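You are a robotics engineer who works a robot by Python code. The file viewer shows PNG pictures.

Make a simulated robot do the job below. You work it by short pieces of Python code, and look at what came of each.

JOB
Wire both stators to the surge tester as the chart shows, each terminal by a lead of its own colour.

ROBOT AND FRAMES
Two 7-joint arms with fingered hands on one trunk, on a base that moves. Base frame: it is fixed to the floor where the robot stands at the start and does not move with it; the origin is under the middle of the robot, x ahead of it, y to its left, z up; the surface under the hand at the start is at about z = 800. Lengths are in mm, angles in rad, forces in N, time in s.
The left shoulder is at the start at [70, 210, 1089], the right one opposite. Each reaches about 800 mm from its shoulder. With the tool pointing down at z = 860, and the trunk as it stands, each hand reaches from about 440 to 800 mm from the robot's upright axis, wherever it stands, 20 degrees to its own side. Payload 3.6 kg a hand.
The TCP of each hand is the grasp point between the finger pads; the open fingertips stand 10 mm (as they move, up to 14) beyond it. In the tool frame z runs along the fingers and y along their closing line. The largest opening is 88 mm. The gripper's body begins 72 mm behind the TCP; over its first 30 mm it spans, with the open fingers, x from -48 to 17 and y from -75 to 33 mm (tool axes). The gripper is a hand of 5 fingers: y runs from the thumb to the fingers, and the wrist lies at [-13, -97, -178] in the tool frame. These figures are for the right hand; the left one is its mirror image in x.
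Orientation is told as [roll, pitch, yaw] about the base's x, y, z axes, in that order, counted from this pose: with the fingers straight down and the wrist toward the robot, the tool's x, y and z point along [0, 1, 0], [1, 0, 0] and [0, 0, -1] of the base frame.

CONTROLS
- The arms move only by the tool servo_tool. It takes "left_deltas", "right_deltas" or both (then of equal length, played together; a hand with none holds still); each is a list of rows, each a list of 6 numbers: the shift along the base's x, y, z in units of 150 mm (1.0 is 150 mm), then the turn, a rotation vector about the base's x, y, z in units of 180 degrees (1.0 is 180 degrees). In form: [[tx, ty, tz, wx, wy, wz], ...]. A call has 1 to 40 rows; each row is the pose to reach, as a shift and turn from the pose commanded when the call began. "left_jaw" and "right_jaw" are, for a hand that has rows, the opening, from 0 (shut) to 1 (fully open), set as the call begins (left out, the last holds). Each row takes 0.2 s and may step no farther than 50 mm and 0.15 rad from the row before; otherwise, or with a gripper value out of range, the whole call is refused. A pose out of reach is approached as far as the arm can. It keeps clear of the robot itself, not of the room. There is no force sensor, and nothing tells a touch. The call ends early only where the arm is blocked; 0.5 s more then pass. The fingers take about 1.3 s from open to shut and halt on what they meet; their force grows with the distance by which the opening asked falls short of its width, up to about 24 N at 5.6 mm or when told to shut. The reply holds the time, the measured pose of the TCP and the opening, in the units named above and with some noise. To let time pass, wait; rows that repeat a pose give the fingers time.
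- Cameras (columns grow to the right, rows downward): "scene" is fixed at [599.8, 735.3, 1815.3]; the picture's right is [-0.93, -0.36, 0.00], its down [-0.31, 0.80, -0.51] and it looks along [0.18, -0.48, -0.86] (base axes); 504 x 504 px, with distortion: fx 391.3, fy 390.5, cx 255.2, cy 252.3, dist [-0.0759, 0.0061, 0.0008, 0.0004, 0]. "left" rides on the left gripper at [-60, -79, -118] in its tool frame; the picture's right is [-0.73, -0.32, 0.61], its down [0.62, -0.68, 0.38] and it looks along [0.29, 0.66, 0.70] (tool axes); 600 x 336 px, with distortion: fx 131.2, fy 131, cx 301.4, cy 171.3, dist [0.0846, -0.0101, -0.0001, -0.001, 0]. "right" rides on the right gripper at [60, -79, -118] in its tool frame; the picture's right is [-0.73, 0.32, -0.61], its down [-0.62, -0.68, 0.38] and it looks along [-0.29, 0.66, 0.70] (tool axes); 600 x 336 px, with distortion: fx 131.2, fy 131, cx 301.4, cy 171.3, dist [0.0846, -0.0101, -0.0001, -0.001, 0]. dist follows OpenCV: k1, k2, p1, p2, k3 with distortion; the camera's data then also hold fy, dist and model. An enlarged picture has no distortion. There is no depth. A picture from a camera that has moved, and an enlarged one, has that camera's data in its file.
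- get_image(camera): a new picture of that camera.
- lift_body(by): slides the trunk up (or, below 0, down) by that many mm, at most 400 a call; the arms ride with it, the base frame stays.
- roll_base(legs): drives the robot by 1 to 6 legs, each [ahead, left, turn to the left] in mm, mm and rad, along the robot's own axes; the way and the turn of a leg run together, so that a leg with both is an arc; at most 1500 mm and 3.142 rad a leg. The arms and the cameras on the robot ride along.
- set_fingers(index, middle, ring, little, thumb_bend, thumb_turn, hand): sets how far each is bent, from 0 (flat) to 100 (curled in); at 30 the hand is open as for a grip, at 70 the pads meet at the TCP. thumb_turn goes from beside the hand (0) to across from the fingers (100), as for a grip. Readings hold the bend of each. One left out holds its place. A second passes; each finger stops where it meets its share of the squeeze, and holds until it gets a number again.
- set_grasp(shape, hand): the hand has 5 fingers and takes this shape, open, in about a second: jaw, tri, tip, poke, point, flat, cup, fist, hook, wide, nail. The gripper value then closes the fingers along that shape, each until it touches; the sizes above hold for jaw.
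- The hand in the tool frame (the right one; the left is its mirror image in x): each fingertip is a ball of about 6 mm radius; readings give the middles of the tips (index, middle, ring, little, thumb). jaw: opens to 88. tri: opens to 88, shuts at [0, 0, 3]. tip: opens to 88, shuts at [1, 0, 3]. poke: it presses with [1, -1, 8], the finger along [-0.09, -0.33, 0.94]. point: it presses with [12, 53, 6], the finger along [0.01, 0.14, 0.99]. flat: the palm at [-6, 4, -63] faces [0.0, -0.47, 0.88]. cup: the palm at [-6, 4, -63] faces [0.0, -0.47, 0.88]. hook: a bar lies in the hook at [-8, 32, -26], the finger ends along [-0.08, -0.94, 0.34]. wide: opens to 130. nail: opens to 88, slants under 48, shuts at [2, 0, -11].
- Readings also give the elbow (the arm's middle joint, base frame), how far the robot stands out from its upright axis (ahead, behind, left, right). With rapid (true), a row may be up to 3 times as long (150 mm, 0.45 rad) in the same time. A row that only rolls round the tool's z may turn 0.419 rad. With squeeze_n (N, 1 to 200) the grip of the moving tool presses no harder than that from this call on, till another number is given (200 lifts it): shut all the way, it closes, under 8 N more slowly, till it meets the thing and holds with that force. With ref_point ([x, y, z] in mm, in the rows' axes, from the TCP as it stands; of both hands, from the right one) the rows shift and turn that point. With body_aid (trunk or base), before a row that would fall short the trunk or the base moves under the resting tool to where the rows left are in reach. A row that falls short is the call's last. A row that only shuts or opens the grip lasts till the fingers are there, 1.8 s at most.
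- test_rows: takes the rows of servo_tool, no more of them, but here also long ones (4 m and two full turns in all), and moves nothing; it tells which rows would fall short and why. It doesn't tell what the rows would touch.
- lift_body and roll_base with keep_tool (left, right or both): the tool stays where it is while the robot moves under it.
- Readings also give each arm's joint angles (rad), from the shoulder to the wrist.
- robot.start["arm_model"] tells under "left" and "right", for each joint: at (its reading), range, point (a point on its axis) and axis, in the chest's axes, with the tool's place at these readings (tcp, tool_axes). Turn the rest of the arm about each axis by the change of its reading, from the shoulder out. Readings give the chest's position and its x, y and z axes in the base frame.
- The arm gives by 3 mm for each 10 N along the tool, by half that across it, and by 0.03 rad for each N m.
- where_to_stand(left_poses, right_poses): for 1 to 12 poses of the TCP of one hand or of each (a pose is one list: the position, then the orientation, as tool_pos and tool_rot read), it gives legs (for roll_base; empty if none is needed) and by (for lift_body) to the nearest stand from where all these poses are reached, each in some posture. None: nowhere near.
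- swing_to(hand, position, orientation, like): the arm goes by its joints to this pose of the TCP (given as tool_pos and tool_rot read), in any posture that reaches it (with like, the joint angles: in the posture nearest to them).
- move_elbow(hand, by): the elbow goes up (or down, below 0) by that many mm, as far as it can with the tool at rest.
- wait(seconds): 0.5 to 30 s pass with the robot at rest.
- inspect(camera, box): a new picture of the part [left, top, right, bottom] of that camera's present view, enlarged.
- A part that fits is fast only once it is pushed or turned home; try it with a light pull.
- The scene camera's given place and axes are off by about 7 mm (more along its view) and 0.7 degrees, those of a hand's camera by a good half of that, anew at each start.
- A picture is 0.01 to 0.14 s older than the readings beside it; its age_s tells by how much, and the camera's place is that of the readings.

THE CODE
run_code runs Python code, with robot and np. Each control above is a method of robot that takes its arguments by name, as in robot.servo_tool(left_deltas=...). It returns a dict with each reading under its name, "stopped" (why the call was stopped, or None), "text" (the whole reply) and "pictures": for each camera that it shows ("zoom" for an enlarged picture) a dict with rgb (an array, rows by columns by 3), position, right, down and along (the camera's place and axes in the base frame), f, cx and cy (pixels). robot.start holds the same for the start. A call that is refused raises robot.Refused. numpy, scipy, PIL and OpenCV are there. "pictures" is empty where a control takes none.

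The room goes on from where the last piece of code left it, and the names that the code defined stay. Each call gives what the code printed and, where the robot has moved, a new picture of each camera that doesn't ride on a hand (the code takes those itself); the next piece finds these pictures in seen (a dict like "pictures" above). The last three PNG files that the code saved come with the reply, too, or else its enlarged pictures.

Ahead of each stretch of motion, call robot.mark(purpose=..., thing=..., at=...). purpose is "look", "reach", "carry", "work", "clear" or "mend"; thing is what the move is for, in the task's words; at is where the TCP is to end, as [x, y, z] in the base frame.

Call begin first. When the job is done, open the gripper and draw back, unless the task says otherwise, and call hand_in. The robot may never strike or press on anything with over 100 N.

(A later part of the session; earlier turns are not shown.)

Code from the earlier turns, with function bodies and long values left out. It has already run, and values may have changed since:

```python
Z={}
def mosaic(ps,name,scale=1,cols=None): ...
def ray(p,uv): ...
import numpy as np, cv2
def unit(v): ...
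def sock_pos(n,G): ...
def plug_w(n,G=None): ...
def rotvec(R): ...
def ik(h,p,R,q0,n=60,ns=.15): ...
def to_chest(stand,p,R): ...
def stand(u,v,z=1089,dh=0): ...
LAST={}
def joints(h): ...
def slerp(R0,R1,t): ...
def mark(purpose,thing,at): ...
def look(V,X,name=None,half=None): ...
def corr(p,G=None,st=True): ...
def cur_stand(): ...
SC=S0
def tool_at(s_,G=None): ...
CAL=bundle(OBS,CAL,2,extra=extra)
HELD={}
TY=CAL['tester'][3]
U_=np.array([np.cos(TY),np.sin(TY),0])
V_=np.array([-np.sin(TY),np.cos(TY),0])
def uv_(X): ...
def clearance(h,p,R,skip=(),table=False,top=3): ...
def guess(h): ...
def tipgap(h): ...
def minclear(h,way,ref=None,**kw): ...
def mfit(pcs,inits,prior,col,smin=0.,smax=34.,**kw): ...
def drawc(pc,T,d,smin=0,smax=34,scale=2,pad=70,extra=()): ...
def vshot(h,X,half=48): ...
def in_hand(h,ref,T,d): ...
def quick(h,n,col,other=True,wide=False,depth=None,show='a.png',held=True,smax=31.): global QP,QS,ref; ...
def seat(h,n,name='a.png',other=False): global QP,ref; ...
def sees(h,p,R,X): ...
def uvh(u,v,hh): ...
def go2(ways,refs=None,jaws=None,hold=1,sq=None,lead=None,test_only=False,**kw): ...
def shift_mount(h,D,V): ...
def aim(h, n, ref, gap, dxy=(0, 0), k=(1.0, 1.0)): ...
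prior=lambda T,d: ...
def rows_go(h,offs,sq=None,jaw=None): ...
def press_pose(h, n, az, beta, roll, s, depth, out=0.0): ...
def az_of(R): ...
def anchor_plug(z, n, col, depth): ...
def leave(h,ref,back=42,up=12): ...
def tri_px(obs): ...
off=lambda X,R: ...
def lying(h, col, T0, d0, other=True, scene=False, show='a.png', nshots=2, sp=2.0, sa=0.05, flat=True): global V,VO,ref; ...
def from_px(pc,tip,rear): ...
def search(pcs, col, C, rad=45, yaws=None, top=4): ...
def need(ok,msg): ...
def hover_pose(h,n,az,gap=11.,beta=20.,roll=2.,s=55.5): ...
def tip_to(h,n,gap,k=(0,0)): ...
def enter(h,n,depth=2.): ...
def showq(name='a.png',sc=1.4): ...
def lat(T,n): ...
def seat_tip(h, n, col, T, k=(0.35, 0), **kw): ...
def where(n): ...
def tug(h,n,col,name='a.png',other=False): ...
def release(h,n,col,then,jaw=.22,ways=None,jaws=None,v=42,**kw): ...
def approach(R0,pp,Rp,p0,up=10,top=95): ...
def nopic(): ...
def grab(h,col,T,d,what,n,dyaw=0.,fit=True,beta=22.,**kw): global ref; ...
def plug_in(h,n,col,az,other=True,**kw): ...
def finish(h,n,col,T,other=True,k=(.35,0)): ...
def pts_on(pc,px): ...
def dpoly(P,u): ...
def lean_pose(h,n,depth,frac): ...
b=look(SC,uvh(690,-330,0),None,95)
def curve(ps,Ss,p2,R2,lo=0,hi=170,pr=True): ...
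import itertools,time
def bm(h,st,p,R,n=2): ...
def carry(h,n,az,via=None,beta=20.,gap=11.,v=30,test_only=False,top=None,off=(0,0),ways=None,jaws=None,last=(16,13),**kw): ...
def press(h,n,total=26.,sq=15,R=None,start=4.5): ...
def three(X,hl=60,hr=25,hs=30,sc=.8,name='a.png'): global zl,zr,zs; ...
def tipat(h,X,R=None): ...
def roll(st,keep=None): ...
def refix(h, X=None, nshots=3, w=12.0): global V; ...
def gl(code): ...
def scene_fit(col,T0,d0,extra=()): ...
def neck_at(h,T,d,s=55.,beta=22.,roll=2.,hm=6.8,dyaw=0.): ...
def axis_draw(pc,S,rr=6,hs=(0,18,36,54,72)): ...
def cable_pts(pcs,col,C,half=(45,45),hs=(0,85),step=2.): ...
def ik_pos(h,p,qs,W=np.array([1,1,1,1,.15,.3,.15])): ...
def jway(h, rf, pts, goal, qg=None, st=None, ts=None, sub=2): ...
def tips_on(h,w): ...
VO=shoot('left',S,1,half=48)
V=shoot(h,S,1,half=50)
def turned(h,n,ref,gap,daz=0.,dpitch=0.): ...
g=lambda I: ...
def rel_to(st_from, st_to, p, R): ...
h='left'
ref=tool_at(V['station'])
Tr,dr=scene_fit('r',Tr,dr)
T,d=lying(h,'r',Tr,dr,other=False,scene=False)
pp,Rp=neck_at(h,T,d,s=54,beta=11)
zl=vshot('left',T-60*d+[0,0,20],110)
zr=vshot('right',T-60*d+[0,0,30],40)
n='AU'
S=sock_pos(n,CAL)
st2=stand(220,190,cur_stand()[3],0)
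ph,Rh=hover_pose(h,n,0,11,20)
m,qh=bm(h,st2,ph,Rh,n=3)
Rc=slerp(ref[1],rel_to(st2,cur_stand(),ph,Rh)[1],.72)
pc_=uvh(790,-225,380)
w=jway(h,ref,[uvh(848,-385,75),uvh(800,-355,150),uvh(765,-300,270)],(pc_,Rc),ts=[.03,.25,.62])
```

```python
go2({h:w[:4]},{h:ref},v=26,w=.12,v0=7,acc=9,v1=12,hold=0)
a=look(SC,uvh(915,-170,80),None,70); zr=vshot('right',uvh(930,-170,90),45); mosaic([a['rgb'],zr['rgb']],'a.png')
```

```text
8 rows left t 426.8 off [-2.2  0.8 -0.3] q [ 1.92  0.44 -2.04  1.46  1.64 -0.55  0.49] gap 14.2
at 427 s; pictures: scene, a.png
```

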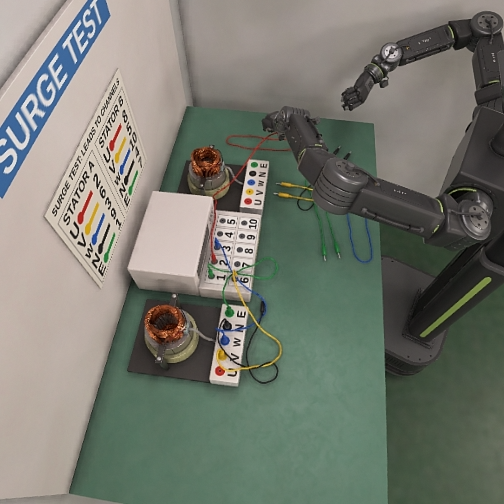

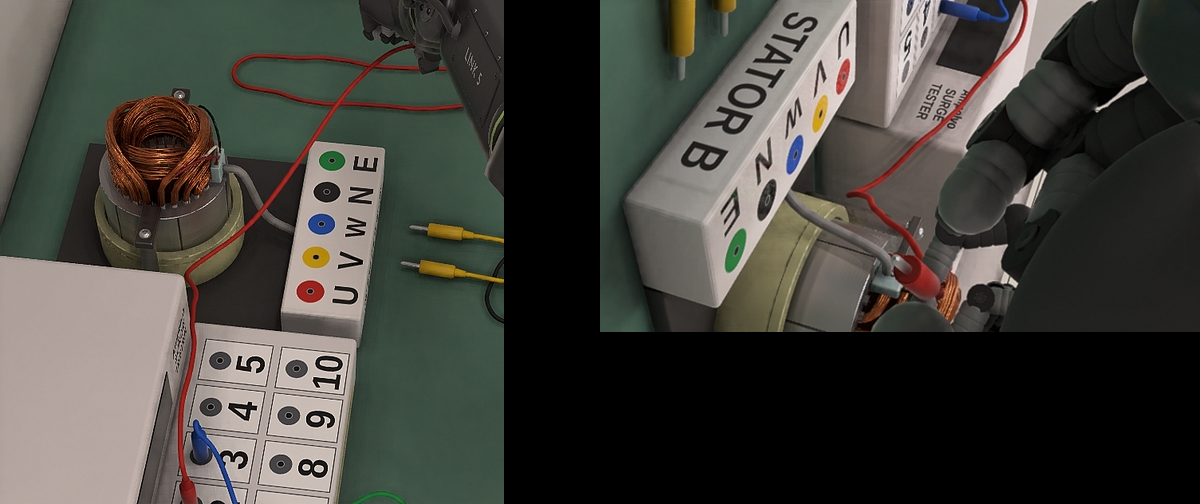

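```python
go2({h:w[4:]},v=32,w=.12,v0=12,acc=9,v1=8,hold=0)
need(tipgap(h)>11,'lost')
roll(st2); print(tipgap(h))
refix('right',sock_pos('7',CAL))
a=look(SC,uvh(860,230,120),None,95); b=look(SC,uvh(850,350,60),None,34); mosaic([a['rgb'],b['rgb']],'a.png')
```

```text
11 rows left t 430.4 off [ 0.9 -4.6 -0.1] q [ 2.39  0.88 -1.97  1.92  1.38 -0.64 -0.09] gap 7.1 
Traceback (most recent call last):
  File "code261", line 3, in <module>
    need(tipgap(h)>11,'lost')
    ~~~~^^^^^^^^^^^^^^^^^^^^^
Lost: lost
at 430 s; pictures: scene
```

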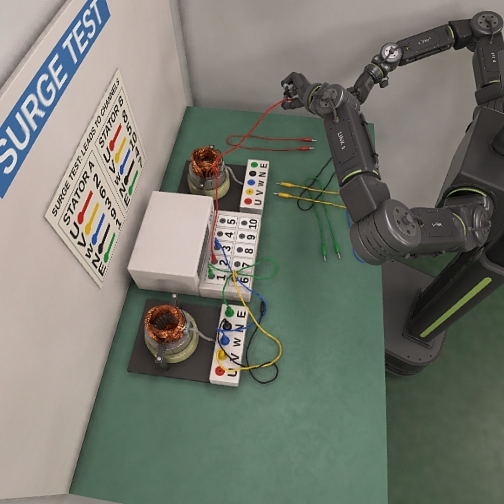

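```python
p,R=guess(h); X=p+R@[-12,0,-20]
zl=vshot('left',X,110); zs=look(SC,X,None,34); zr=vshot('right',X,45); mosaic([zl['rgb'],zs['rgb'],zr['rgb']],'a.png'); print(LAST['left_fingertips'],sees('right',*guess('right'),X))
```

```text
[[-3.6, 1.2, -11.4], [7.7, -2.0, -49.3], [20.9, -4.1, -55.1], [31.0, -5.6, -60.3], [-2.1, -5.9, -12.3]] hid
at 430 s; pictures: a.png
```

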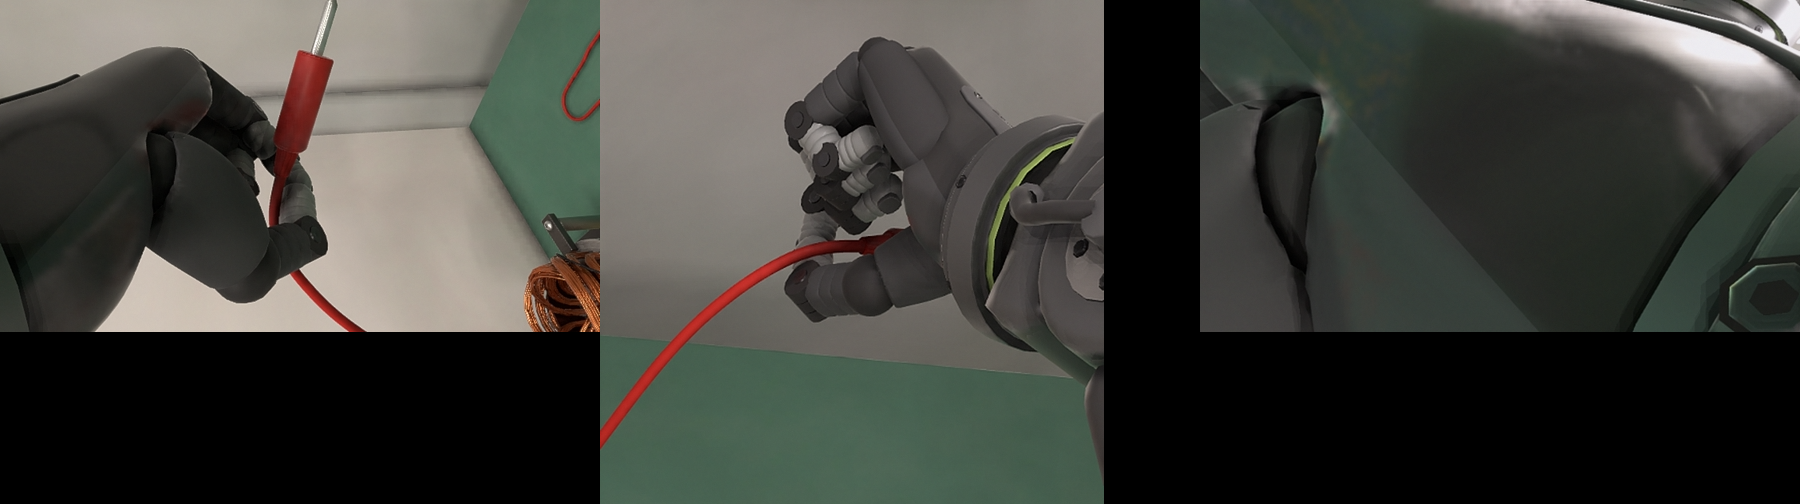

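```python
pl=corr(zl); p,R=tool_at(zl['station']); ref=(p,R)
o1,d1=ray(pl,np.array([331.,-4])); o2,d2=ray(pl,np.array([289.,152.]))
I=[]
for t2 in (105,115,125,135):
    B=o2+t2*d2
    for t1 in np.arange(70,150,2.):
        A=o1+t1*d1
        if abs(np.linalg.norm(A-B)-50)<1.2: I.append((A,unit(A-B)))
zl2=vshot('left',I[0][0]-25*I[0][1],70); pl2=corr(zl2)
T,d,q,sd=mfit([pl2],I,lambda T,d:np.r_[(T-I[0][0])/60],'r',0,49)
print(q,sd,'tip in tool',((T-p)@R).round(1),'dir',(d@R).round(2),'world',uv_(T),np.array([d@U_,d@V_,d[2]]).round(2),'neck end',((T-61*d-p)@R).round(1))
print('tool axes u,v,z',np.array([[a@U_,a@V_,a[2]] for a in R.T]).round(2), uv_(p))
mosaic([drawc(pl2,T,d,0,49,scale=1,pad=60),look(SC,uvh(740,-80,0),None,70)['rgb']],'a.png')
```

```text
[0.7715244509698812] [0.96948168 1.10070148 0.27220352] tip in tool [-59.7  19.7 -49.5] dir [-0.85  0.4  -0.34] world [ 711.8 -249.2  372.4] [-0.83 -0.47 -0.31] neck end [ -7.8  -4.7 -28.8]
tool axes u,v,z [[ 0.66  0.16  0.73]
 [-0.02 -0.97  0.23]
 [ 0.75 -0.17 -0.64]] [ 788.9 -228.9  379.7]
at 430 s; pictures: a.png
```

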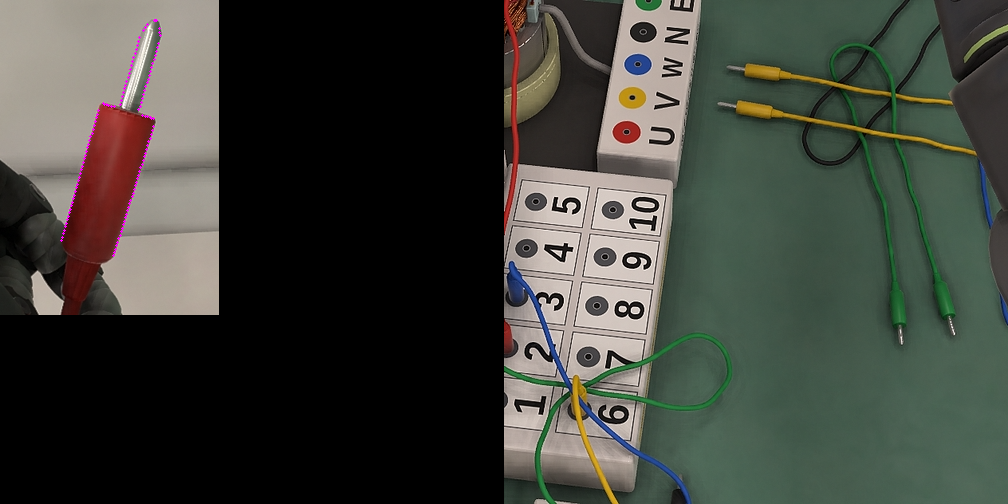

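```python
def lay_dir(deg): a=TY+np.radians(deg); return np.array([np.cos(a),np.sin(a),0])
dd=lay_dir(-108); Tn=uvh(752,-85,6.05)+54*dd
pp,Rp=neck_at(h,Tn,dd,s=54,beta=14); pp=pp+[0,0,5]
m,qp=bm(h,cur_stand(),pp,Rp,n=3); qg=ik(h,*to_chest(cur_stand(),pp,Rp),np.array([1.6,.6,-1.9,1.5,1.3,-.6,.6]),80)[0]; print(m,qp.round(2),qg.round(2))
w=jway(h,ref,[uvh(770,-170,220),pp+[0,0,70]],(pp,Rp),qg=qg,ts=[.6,.95])
print(minclear(h,w,ref))
mark('mend','red plug, laid on the mat to grip it anew',pp)
r=go2({h:w},{h:ref},v=26,w=.1,v0=6,acc=8,v1=3)
p,R=guess(h); X=p+R@[-25,0,-20]
zl=vshot('left',X,110); zs=look(SC,X,None,50); zr=vshot('right',X,35); mosaic([zl['rgb'],zs['rgb'],zr['rgb']],'a.png')
```

```text
0.42618103823475284 [ 1.39  1.27 -1.81  2.09  0.7  -0.73  1.37] [ 1.23  1.28 -1.62  2.09  0.71 -0.77  1.31]
((20.4, 'lmcp', 'panel', 34), 35)
22 rows left t 435.2 off [-0.8 -0.5  0. ] q [ 1.66  1.25 -2.12  2.1   0.64 -0.68  1.49] gap 7.1
at 436 s; pictures: scene, a.png
```

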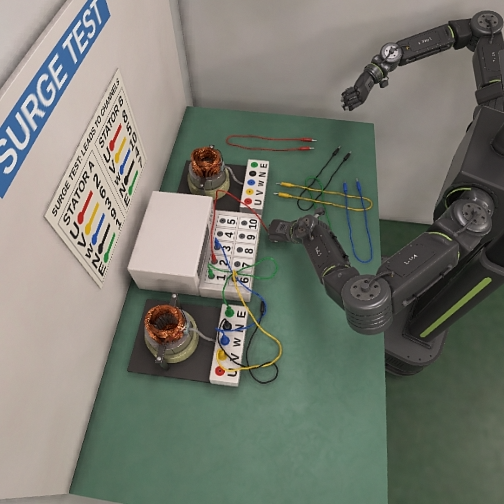

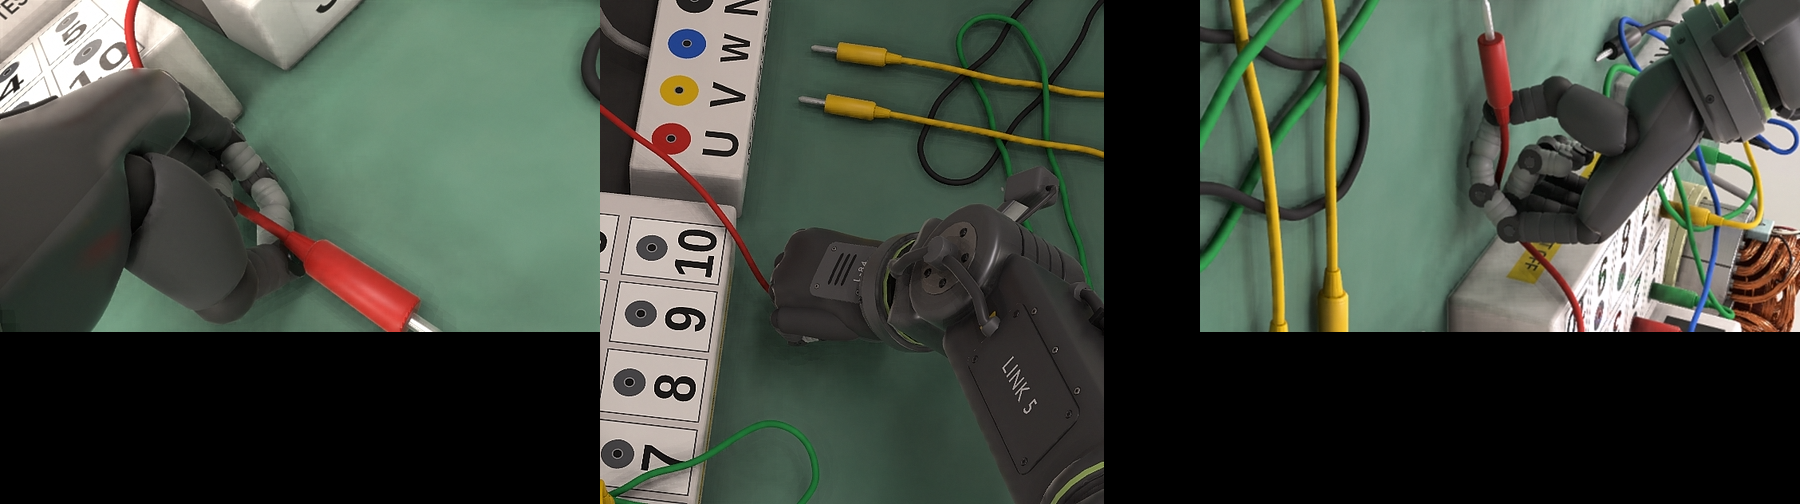

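```python
HELD.pop(h,None)
rows_go(h,[[0,0,-1],[0,0,-1],[0,0,-1]],jaw=.3)
p,R=guess(h); X=p+R@[-25,0,-20]
zl=vshot('left',X,110); zs=look(SC,X,None,50); zr=vshot('right',X,35); mosaic([zl['rgb'],zs['rgb'],zr['rgb']],'a.png')
```

```text
t 437.5 asked [ 0  0 -1] moved [ 1.   2.3 -0.2] thumb [-1.9, -21.9, -11.1] gap 42.1
at 437 s; pictures: scene, a.png
```

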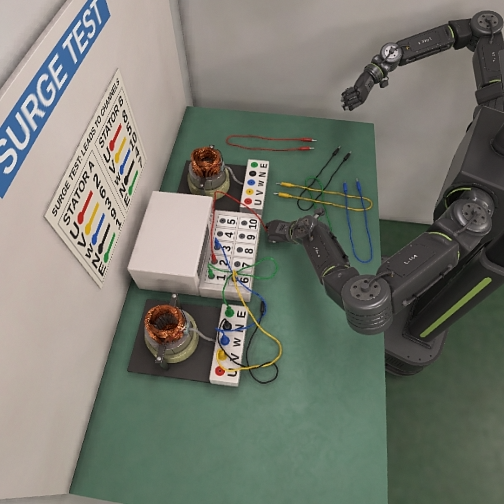

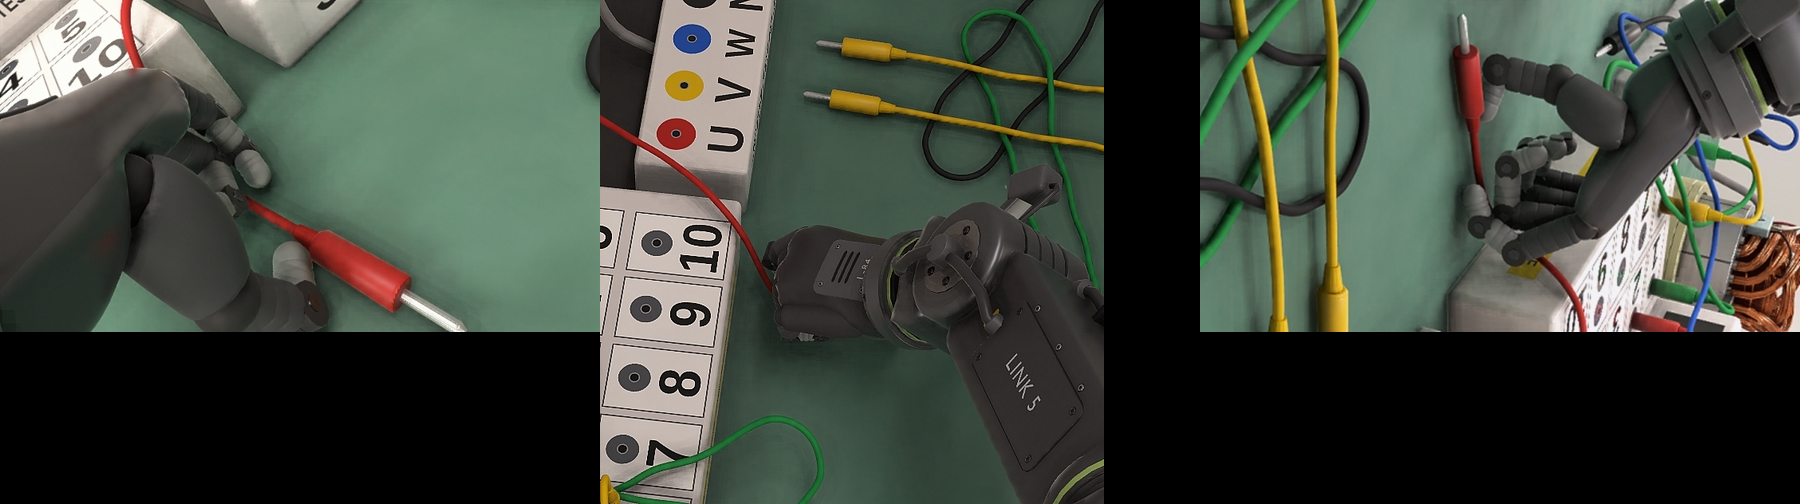

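```python
pl=corr(zl); T0,d0=from_px(pl,(468,335),(305,238)); print(uv_(T0),np.degrees(np.arctan2(d0[1],d0[0])-TY))
T,d=lying(h,'r',T0,d0,other=True,flat=False,sp=3,sa=.08)
for dy_ in (0,15):
  for be in (14,22):
    pp,Rp=neck_at(h,T,d,s=54,beta=be,dyaw=dy_); q_,e_,m_,_=ik(h,*to_chest(cur_stand(),pp,Rp),joints(h),80); print(dy_,be,round(e_,1),round(m_,2),q_.round(2),clearance(h,pp,Rp,top=2))
```

```text
[680.7 -98.2   6. ] -166.42123606953172
  plug [679.6 -95.4   6.4] yaw -167.0 slope -1.0 moved [-1.8  2.4  0.3] q [0.73 0.49] fix ['10', '5', 'BN', 'BU', 'BV', 'BW'] [0.3 0.2 0.3]
0 14 0.0 0.61 [ 1.25  1.19 -1.59  1.7   2.05 -0.8  -0.68] [(18.7, 'lmcp', 'panel'), (21.9, 'palm', 'panel')]
0 22 0.0 0.49 [ 1.19  1.14 -1.52  1.59  2.18 -0.92 -0.74] [(11.9, 'palm', 'panel'), (12.9, 'lmcp', 'panel')]
15 14 0.0 0.68 [ 1.3   1.26 -1.68  1.84  1.83 -0.61 -0.28] [(19.1, 'lmcp', 'panel'), (26.3, 'palm', 'panel')]
15 22 0.0 0.72 [ 1.2   1.23 -1.58  1.74  2.05 -0.69 -0.44] [(13.8, 'lmcp', 'panel'), (17.1, 'palm', 'panel')]
at 437 s; pictures: a.png
```

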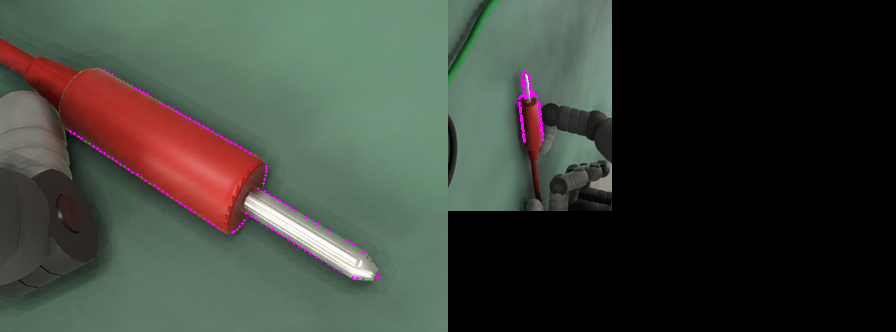

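```python
pp,Rp=neck_at(h,T,d,s=54,beta=17)
mark('reach','other plug of the red lead',pp)
go2({h:[(ref[0]*.6+pp*.4+[0,0,7]+3*V_,slerp(ref[1],Rp,.4)),(pp+[0,0,8],Rp)]},{h:ref},jaws={h:.22},v=20,w=.13,v0=6,v1=4)
T,d=lying(h,'r',T,d,other=True,flat=False); need(CM['q'][0]>.42,'fit')
grab(h,'r',T,d,'red plug','AU',fit=False,beta=17.)
```

```text
11 rows left t 440.2 off [ 0.3  1.  -0.3] q [ 1.52  1.18 -1.89  1.69  2.24 -0.78 -0.74] gap 33.7 
  plug [678.6 -90.7   3.9] yaw -172.0 slope -5.3 moved [-2.1  4.4 -2.5] q [0.17 0.29] fix ['BE', 'BN', 'BW'] [1.1 0.8 0.7]
Traceback (most recent call last):
  File "code267", line 5, in <module>
    T,d=lying(h,'r',T,d,other=True,flat=False); need(CM['q'][0]>.42,'fit')
                                                ~~~~^^^^^^^^^^^^^^^^^^^^^^
Lost: fit
at 440 s; pictures: scene, a.png
```

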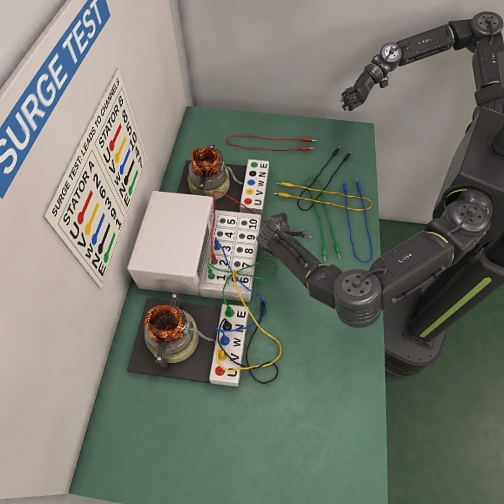

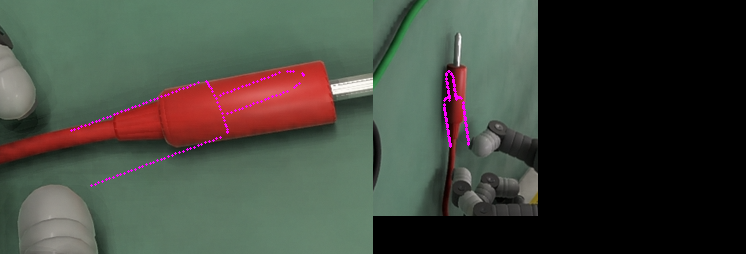

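```python
pl=corr(Z[V['main']]); c=search([corr(vshot(h,T-10*d,75)),corr(Z[VO['main']])],'r',T-15*d,30,np.arctan2(d[1],d[0])+np.radians(np.arange(-30,31,4.)),1)
T,d=lying(h,'r',*c[0],other=True,flat=False); pp,Rp=neck_at(h,T,d,s=54,beta=17); print((ref[0]-pp).round(1),np.degrees(rotvec(Rp@ref[1].T)).round(1))
```

```text
cand 0.93 [659. -77.] -190
  plug [657.3 -81.    7. ] yaw -187.7 slope -0.3 moved [-0.4 -4.   0.9] q [0.82 0.49] fix ['BE', 'BN', 'BW'] [1.1 0.8 0.7]
[19.7 11.   9.1] [  0.2  -0.3 -21. ]
at 440 s; pictures: a.png
```

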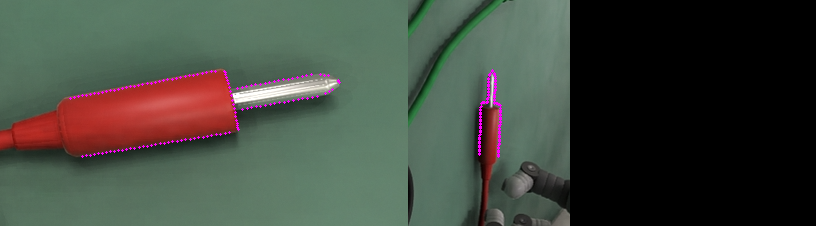

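```python
pp,Rp=neck_at(h,T,d,s=54,beta=17,dyaw=3)
r=go2({h:[(pp+[0,0,8],Rp)]},{h:ref},v=12,w=.12,v0=6,v1=4)
need(r is not None,'reach')
T,d=lying(h,'r',T,d,other=True,flat=False); need(CM['q'][0]>.42,'fit')
grab(h,'r',T,d,'red plug','AU',fit=False,beta=17.,dyaw=3)
```

```text
5 rows left t 441.4 off [ 1.5 -1.4 -1.7] q [ 1.5   1.1  -1.86  1.63  2.3  -0.98 -1.  ] gap 33.7 
  plug [657.8 -80.5   7.2] yaw -188.2 slope 0.4 moved [0.4 0.6 0.2] q [0.81 0.46] fix ['BE'] [1.1 1.3 0.9]
3 rows left t 442.3 off [2.7 0.  0.2] q [ 1.48  1.08 -1.86  1.61  2.31 -0.98 -1.03] gap 32.5 
  t 443.7 asked [0. 0. 0.] moved [-0.4  0.4 -0.3] thumb [-2.5, -10.9, -12.2] gap 16.0 
  t 444.8 asked [ 0  0 23] moved [-0.9 -0.3 23.7] thumb [-1.8, -10.1, -12.5] gap 14.5 
  lifted {'beta': 16.9, 'skew': -3.7, 's': 55.4, 'out': 0.6, 'y': -3.1, 'gap': 14.5} [0.79]
at 445 s; pictures: scene, a.png
```

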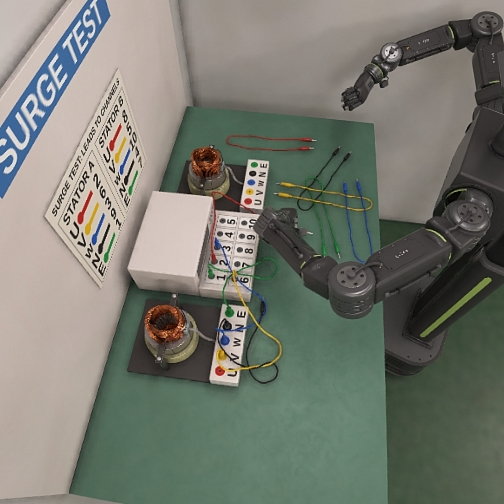

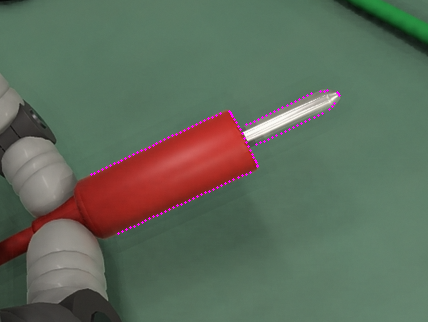

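```python
st2=stand(220,185,cur_stand()[3],0)
ph,Rh=hover_pose(h,n,0,11,20)
Rc=slerp(ref[1],rel_to(st2,cur_stand(),ph,Rh)[1],.3); pc_=uvh(750,-195,320)
print(uv_(rel_to(cur_stand(),st2,pc_,Rc)[0]))
w=[(uvh(705,-115,140),slerp(ref[1],Rc,.3)),(pc_,Rc)]
r=go2({h:w},{h:ref},v=30,w=.1,v0=7,acc=9,v1=8,hold=0)
need(r is not None and tipgap(h)>11,'lost')
def hold_check(h,col,show='a.png'):
    global ref
    p,R=guess(h); Tt,dt=HELD[h]; z=vshot(h,p+R@(Tt-28*dt),62); pc=corr(z); ref=tool_at(z['station']); p,R=ref; T0,d0=p+R@Tt,R@dt; s0=(Tt-pcen(h))@dt; P0=T0-s0*d0; yv=R[:,1]; o0=np.cross(yv,d0); tp=LAST[h+'_fingertips']; C=p+R@(pcen(h)+[0,(tp[0][1]+tp[4][1])/2,0])
    def prior(T,d): e=np.cross(C-T,d); return np.r_[(T-T0)/25,(d-d0)@o0/.4,(d-d0)@yv/.2,(e@np.cross(yv,d))/.5,(e@yv)/2.5]
    T,d,q,sd=mfit([pc],[(P0+s0*dd,dd) for db in(0,.12,-.12,.25,-.25,.4,-.4) for sk in(0,.12,-.12) for dd in[unit(d0+db*o0+sk*yv)]],prior,col,0,46); Tt,dt,info=in_hand(h,ref,T,d)
    if q[0]>.35: HELD[h]=(Tt,dt)
    print('  hold',info,np.round(q,2))
    if show: mosaic([drawc(pc,T,d,0,46,scale=1,pad=90)],show)
    return info,q[0]
info,q=hold_check(h,'r'); need(info['out']>-1.5,'deep')
roll(st2); print(tipgap(h))
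refix('right',sock_pos('7',CAL)); hold_check(h,'r',None)
a=look(SC,uvh(860,230,120),None,95); b=look(SC,uvh(850,350,60),None,34); mosaic([a['rgb'],b['rgb']],'a.png')
```

```text
[744.5 339.1 320. ]
14 rows left t 448.2 off [ 1.8  0.3 -0.7] q [ 2.06  0.85 -1.63  1.55  2.2  -1.21 -0.67] gap 14.5 
  hold {'beta': 8.5, 'skew': -5.4, 's': 55.3, 'out': 1.2, 'y': -2.9, 'gap': 14.5} [0.79]
  rolled [-48.86 325.27   0.38] t 450.9 now u,v [222.  192.1] hd 0.2 z 1087 
14.200000000000001
  base off [ 1.5045  5.1677 -0.0001] hand [-0.034  0.03  -2.241  0.002  0.    -0.   ] ['1', '2', '3', '4', '7', '8', '9', 'AE', 'AN'] rms 0.18
  base off [ 1.5522  5.2594 -0.    ] hand [ 0.     0.001 -2.353  0.002 -0.    -0.   ] ['1', '2', '3', '4', '6', '7', '8', '9', 'AE', 'AN', 'AV'] rms 0.22
  hold {'beta': 5.9, 'skew': -10.1, 's': 55.4, 'out': 1.6, 'y': -2.6, 'gap': 14.2} [0.73]
at 451 s; pictures: scene, a.png
```

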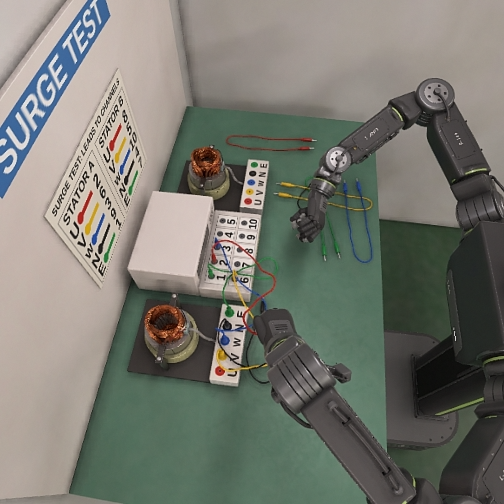

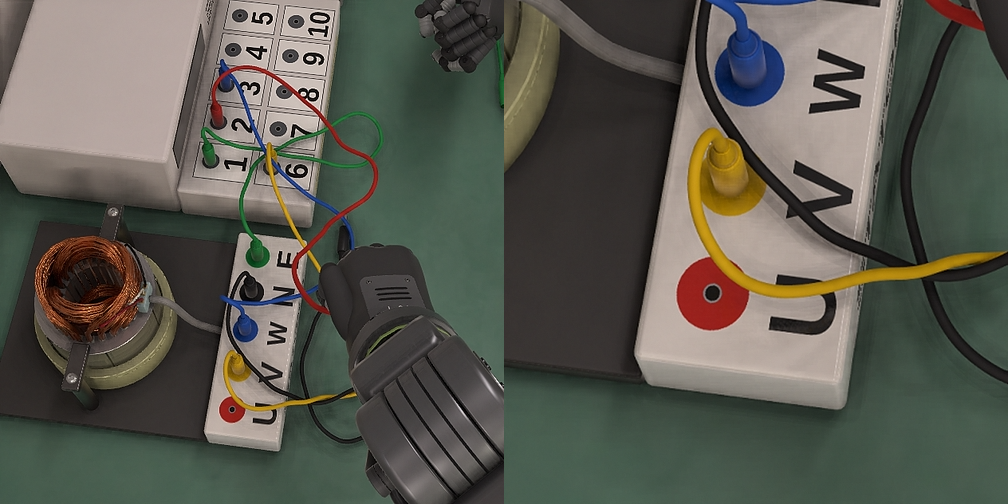

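```python
X=S+[0,0,25]; zr=vshot('right',X,16); zs=look(SC,X,None,24); zl=vshot('left',X,40); pr_,ps,pl=corr(zr),corr(zs),corr(zl)
print(sees('left',*guess('left'),X))
mosaic([axis_draw(pr_,S),axis_draw(ps,S),axis_draw(pl,S)],'a.png',.9)
g=cable_pts([pr_,ps],'y',S,step=1.5,half=(45,30),hs=(1,70)); r_=np.hypot(g[:,0],g[:,1])
for uu in (9,3,-3,-9,-15,-24,-36):
    k=g[(abs(g[:,0]-uu)<1)&(g[:,1]>-20)]; print(uu,k.mean(0).round(1) if len(k) else None,k.std(0).round(1) if len(k) else None)
```

```text
d413 hd-15 el58
9 None None
3 [  3.  -14.6  61.6] [0.  3.4 2.1]
-3 [ -3.  -11.1  56. ] [0.  6.9 4.1]
-9 [-9.  -8.7 50.7] [0.  9.4 5.4]
-15 [-15.   -3.2  43.2] [ 0.  10.4  6.6]
-24 [-24.    3.8  31. ] [0.  0.8 1.8]
-36 [-36.   -0.8  22. ] [0.  0.8 1.8]
at 451 s; pictures: a.png
```

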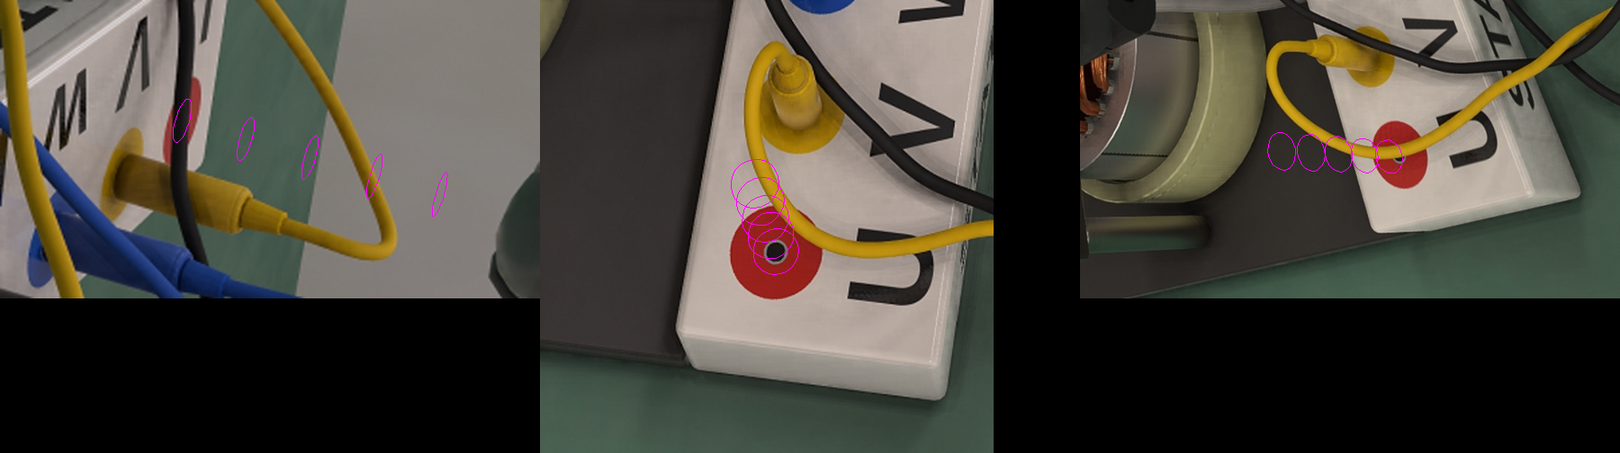

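```python
g=cable_pts([pr_,ps,pl],'y',S,step=1.,half=(50,40),hs=(1,75)); g=g[np.hypot(g[:,0],g[:,1]+38.5)>9]
for uu in (6,3,0,-3,-6,-9,-15,-24,-36,-48):
    k=g[(abs(g[:,0]-uu)<.6)]; print(uu,k.mean(0).round(1) if len(k) else None,k.std(0).round(1) if len(k) else None)
r_=np.hypot(g[:,0],g[:,1]); print(g[r_.argmin()],r_.min()); nopic()
```

```text
6 [  6.  -29.2  57.7] [0.  1.3 2.2]
3 [  3.  -21.5  63.6] [0.  2.8 1.3]
0 [  0.  -21.6  54.8] [ 0.   5.9 20.8]
-3 [ -3.  -16.3  54.5] [ 0.  12.3 16. ]
-6 [-6.  -4.9 43.3] [ 0.   9.2 15. ]
-9 [ -9.  -22.3  18.3] [ 0.  18.4 20.9]
-15 [-15.    3.2  38.9] [0.  0.7 1.3]
-24 [-24.    3.9  31.1] [0.  0.8 1.5]
-36 [-36.    0.1  21.2] [0.  0.7 1.2]
-48 None None
[-4. -2. 48.] 4.47213595499958
at 451 s; pictures: a.png
```

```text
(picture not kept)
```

```python
ph,Rh=hover_pose(h,n,-3,14,17); ph=ph+7*U_+19*V_
qs_=[ik(h,*to_chest(cur_stand(),ph,Rh),np.r_[1.4,.95,-1.66,1.67,a5,a6,-a5+.1],80) for a5,a6 in((0.1,-.1),(1.2,-.2),(2.,-.2),(1.5,.2))]
for q_,e_,m_,_ in qs_: print(q_.round(2),round(e_,1),round(m_,2))
w=[(uvh(800,380,235),slerp(ref[1],Rh,.55)),(ph+[0,0,55]-10*U_,slerp(ref[1],Rh,.97)),(ph,Rh)]
print(minclear(h,w,ref),tips_on(h,w)); go2({h:w},{h:ref},v=28,w=.11,v0=7,acc=9,v1=3,test_only=True); nopic()
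```

```text
[ 1.34  0.95 -1.62  1.6   0.04  0.06  0.01] 0.0 0.91
[ 1.48  0.94 -1.81  1.6   1.03  0.11 -0.9 ] 0.0 0.75
[ 1.    0.91 -1.14  1.6   1.74 -0.23 -1.88] 0.0 0.91
[ 1.48  0.94 -1.81  1.6   1.02  0.11 -0.89] 0.0 0.76
((32.4, 'ipip', 'AV', 23), 24) [[756.0, 386.0, 198.0], [850.0, 392.0, 117.0], [862.0, 392.0, 62.0]]
16 rows every row is in reach {'left': {'err': 0.0, 'margin': 0.24, 'end': 0.91, 'elbow_min': 998, 'q': [1.07, 0.93, -1.23, 1.6, 1.84, -0.18, -1.93]}}
at 451 s; pictures: scene, a.png
```

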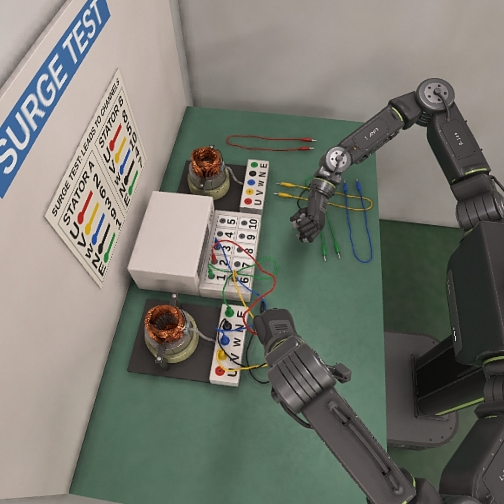

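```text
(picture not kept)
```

```python
pr0,Rr0=guess('right'); pr1=uvh(735,130,215); print(sees('right',pr1,Rr0,S))
r=go2({h:w,'right':[(pr1,Rr0)]},{h:ref},v=28,w=.11,v0=7,acc=9,v1=3)
hold_check(h,'r',None)
T,d,q=quick(h,n,'r',wide=1,smax=44); three(S+[0,0,25]+8*V_,60,26,28)
```

```text
d459 hd59 el24
16 rows left t 455.6 off [ 0.5  0.9 -2.4] q [ 1.12  0.93 -1.29  1.61  1.89 -0.16 -1.96] gap 15.1 
16 rows right t 455.6 off [ 1.6 -1.2  0.6] q [ 2.22  0.88 -2.25  2.03 -0.37  0.26  1.01] gap 29.0 
  hold {'beta': 7.9, 'skew': -5.9, 's': 55.8, 'out': 1.9, 'y': -3.3, 'gap': 15.1} [0.59]
  t 455.6 beta 5.2 skew -7.6 s 55.6 out 4.3 y -1.9 gap 15.1 | tip-socket u,v,z [ 3.14 27.68 14.44] top leans [11.4 -6.3] q [0.54 0.68] sd [0.27 0.12 0.08] [[('AU', 0.05)], [('AU', 0.0)]] 1.6+0.7s
at 456 s; pictures: scene, a.png
```

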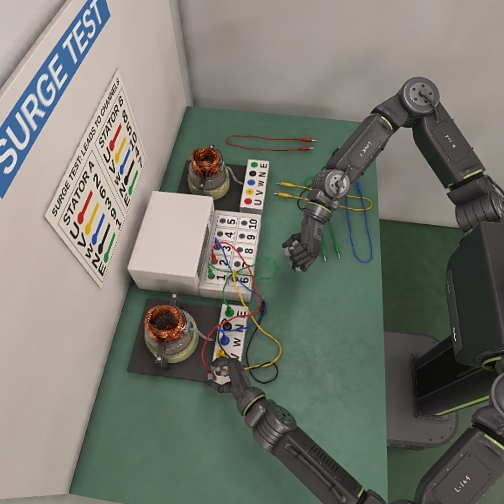

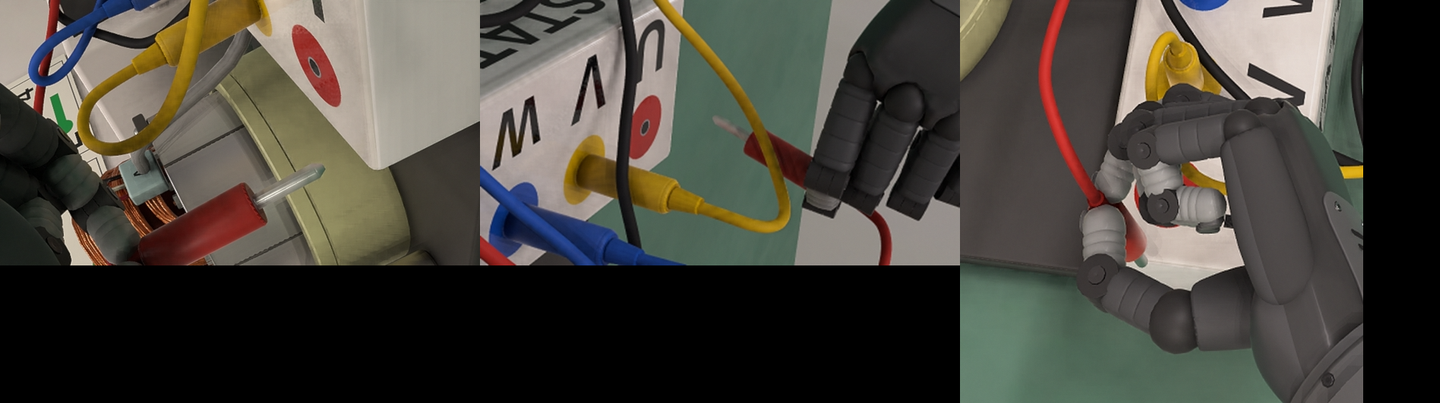

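```python
a=aim(h,n,ref,3.,k=(0,.5)); go2({h:[(a[0]+12*V_+[0,0,2],slerp(ref[1],a[1],.7)),a]},{h:ref},v=8,w=.08,v0=4,v1=2,blend=4)
T,d,q=quick(h,n,'r',wide=1,smax=44); need(q[0]>.4,'fit')
if lat(T,n)>2.5: tip_to(h,n,2.); T,d,q=quick(h,n,'r',wide=1,smax=44); need(q[0]>.4 and lat(T,n)<3,'fit')
mark('work','red plug into '+where(n),ref[0]-[0,0,22])
enter(h,n); T,d,q=quick(h,n,'r',wide=1,smax=44); three(S+[0,0,18],50,20,24)
```

```text
5 rows left t 456.7 off [-2.3 -1.8  0.7] q [ 1.16  0.9  -1.39  1.62  1.85 -0.05 -1.87] gap 15.1 
  t 456.7 beta 5.6 skew -6.9 s 55.0 out 4.4 y -2.0 gap 15.1 | tip-socket u,v,z [-0.32  0.03  4.92] top leans [11.3 -2.8] q [0.73 0.57] sd [0.28 0.12 0.1 ] [[('AU', 0.01)], [('AU', 0.0)]] 2.0+0.9s
4 rows left t 457.7 off [-0.9 -1.9 -1. ] q [ 1.11  0.89 -1.34  1.61  1.85 -0.07 -1.9 ] gap 15.1 
  t 457.7 beta 5.9 skew -7.3 s 54.8 out 4.5 y -1.9 gap 15.1 | tip-socket u,v,z [-1.41 -1.4  -3.52] top leans [11.  -3.2] q [0.84 0.5 ] sd [0.35 0.15 0.12] [[], [('AU', 0.0)]] 2.0+0.7s
at 458 s; pictures: scene, a.png
```

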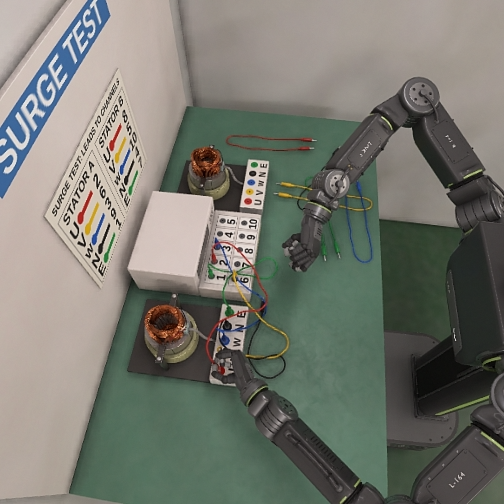

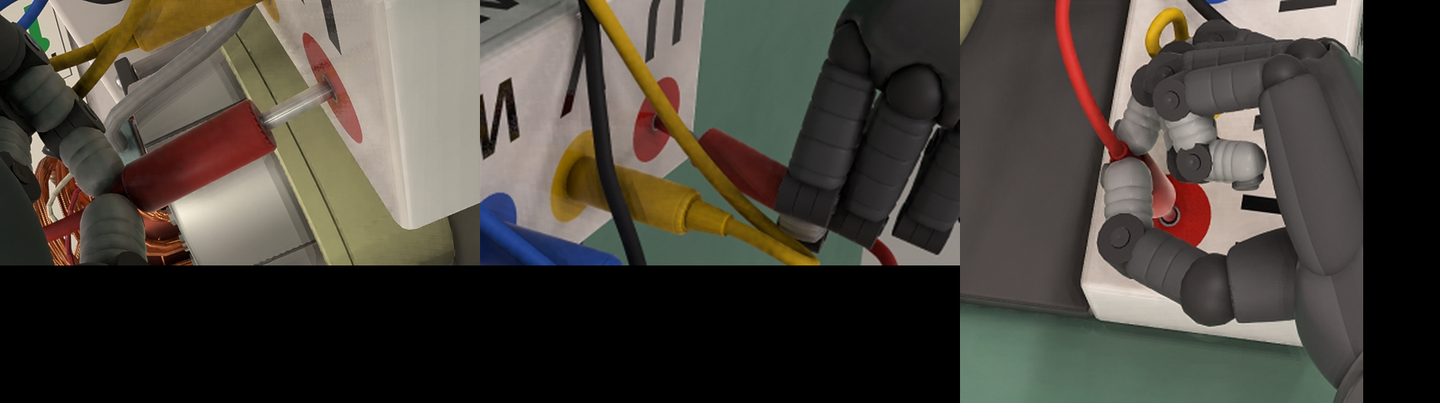

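```python
def recentre(T,d,n,gain=.8):
    global ref
    S=sock_pos(n,CAL); e=T+(S[2]-1-T[2])/d[2]*d-S; e[2]=0; ref=(ref[0]-gain*e,ref[1]); print('  recentred',e.round(2))
recentre(T,d,n)
press(h,n,26,sq=13,start=5.5); D=seat(h,n,other=True)
```

```text
recentred [-0.53 -1.71  0.  ]
9 rows left t 459.8 off [-0.1 -2.   8.4] q [ 0.97  0.89 -1.21  1.62  1.85 -0.09 -1.98] gap 12.9 
  short 7.7 thumb [-0.6, -8.5, -10.9]
  depth [[(16.6, 3.94), (15.95, 3.21), (15.0, 0.75)], [(17.6, 0.55), (16.4, 0.31), (14.7, 0.26)]] [[], [('AU', 0.01)]] pinch-socket u,v,z [-5.1 -2.6 39. ] gap 12.9
at 460 s; pictures: scene, a.png
```

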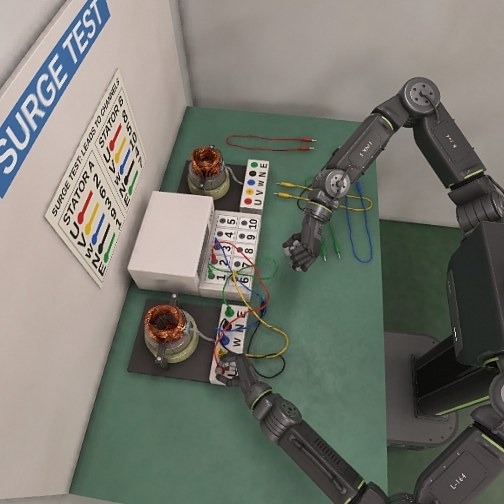

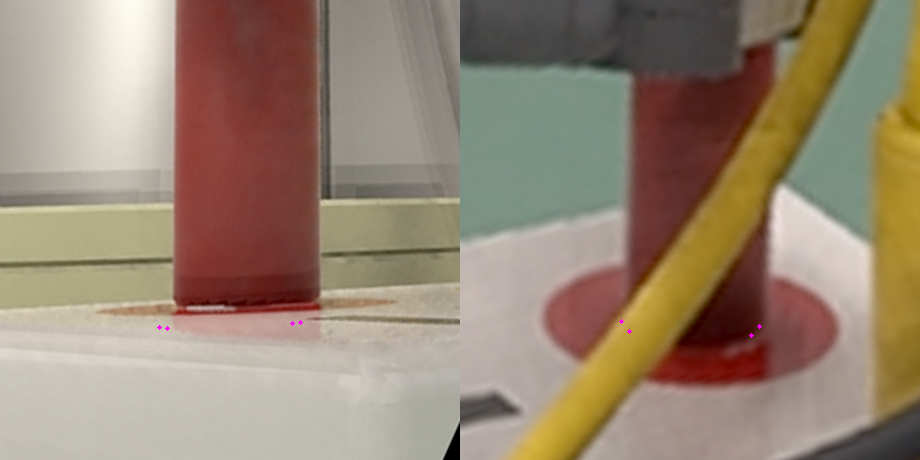

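```python
D=tug(h,n,'r',other=True)
Y={nm:scene_fit('y',*plug_w(nm)) for nm in ('y1a','y1b')}
t0=time.time()
for hh in ('right','left'):
    for v,dh in itertools.product((190,50,-100,-220),(-35,-18,0,18,35)):
        st=stand(210,v,1100,np.radians(dh)); m,q=bm(hh,st,*neck_at(hh,*Y['y1b'],s=54,beta=18),n=4)
        if m>0: print(hh,v,dh,round(m,2),q.round(2))
print(time.time()-t0)
```

```text
t 460.8 asked [ 0.   0.  10.7] moved [ 1.9 -0.   2.1] thumb [-1.9, -10.2, -10.4] gap 12.6 
  depth [[(17.8, 5.65), (16.95, 3.17), (17.35, 2.71)], [(17.5, 0.5), (16.7, 0.38), (12.5, 0.28)]] [[], [('AU', 0.02)]] pinch-socket u,v,z [-3.9 -1.5 41.3] gap 12.6
   y [ 787.  -280.2    6. ] -2.9 [0.82]
   y [ 790.6 -236.2    6. ] -5.2 [0.84]
right 190 -35 0.03 [ 0.81 -0.37 -0.16  0.89 -0.77 -1.37  1.51]
right 190 -18 0.05 [ 0.64 -0.35  0.28  1.36 -0.98 -1.35  1.22]
right 190 0 0.1 [ 1.83  0.89 -2.44  1.69 -2.16  1.31 -0.37]
right 190 18 0.12 [ 1.21 -0.28  1.69  1.9  -1.11 -0.75  0.38]
right 190 35 0.5 [ 1.14  0.1   1.82  1.99 -0.88 -0.85  0.15]
right 50 18 0.06 [ 1.9  -0.35  2.5   2.   -0.37  0.06 -0.64]
right 50 35 0.15 [ 1.53 -0.25  2.07  2.17 -1.07 -0.45  0.26]
right -100 35 0.11 [-0.98  2.45  0.16  2.11 -1.72  1.24  0.41]
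right -220 18 0.01 [ 1.89  0.07 -2.55  1.58  1.78 -1.37 -2.94]
left -220 -18 0.03 [ 1.89  0.03 -2.54  1.62 -1.46  1.34  0.14]
7.864982604980469
at 461 s; pictures: scene, a.png
```

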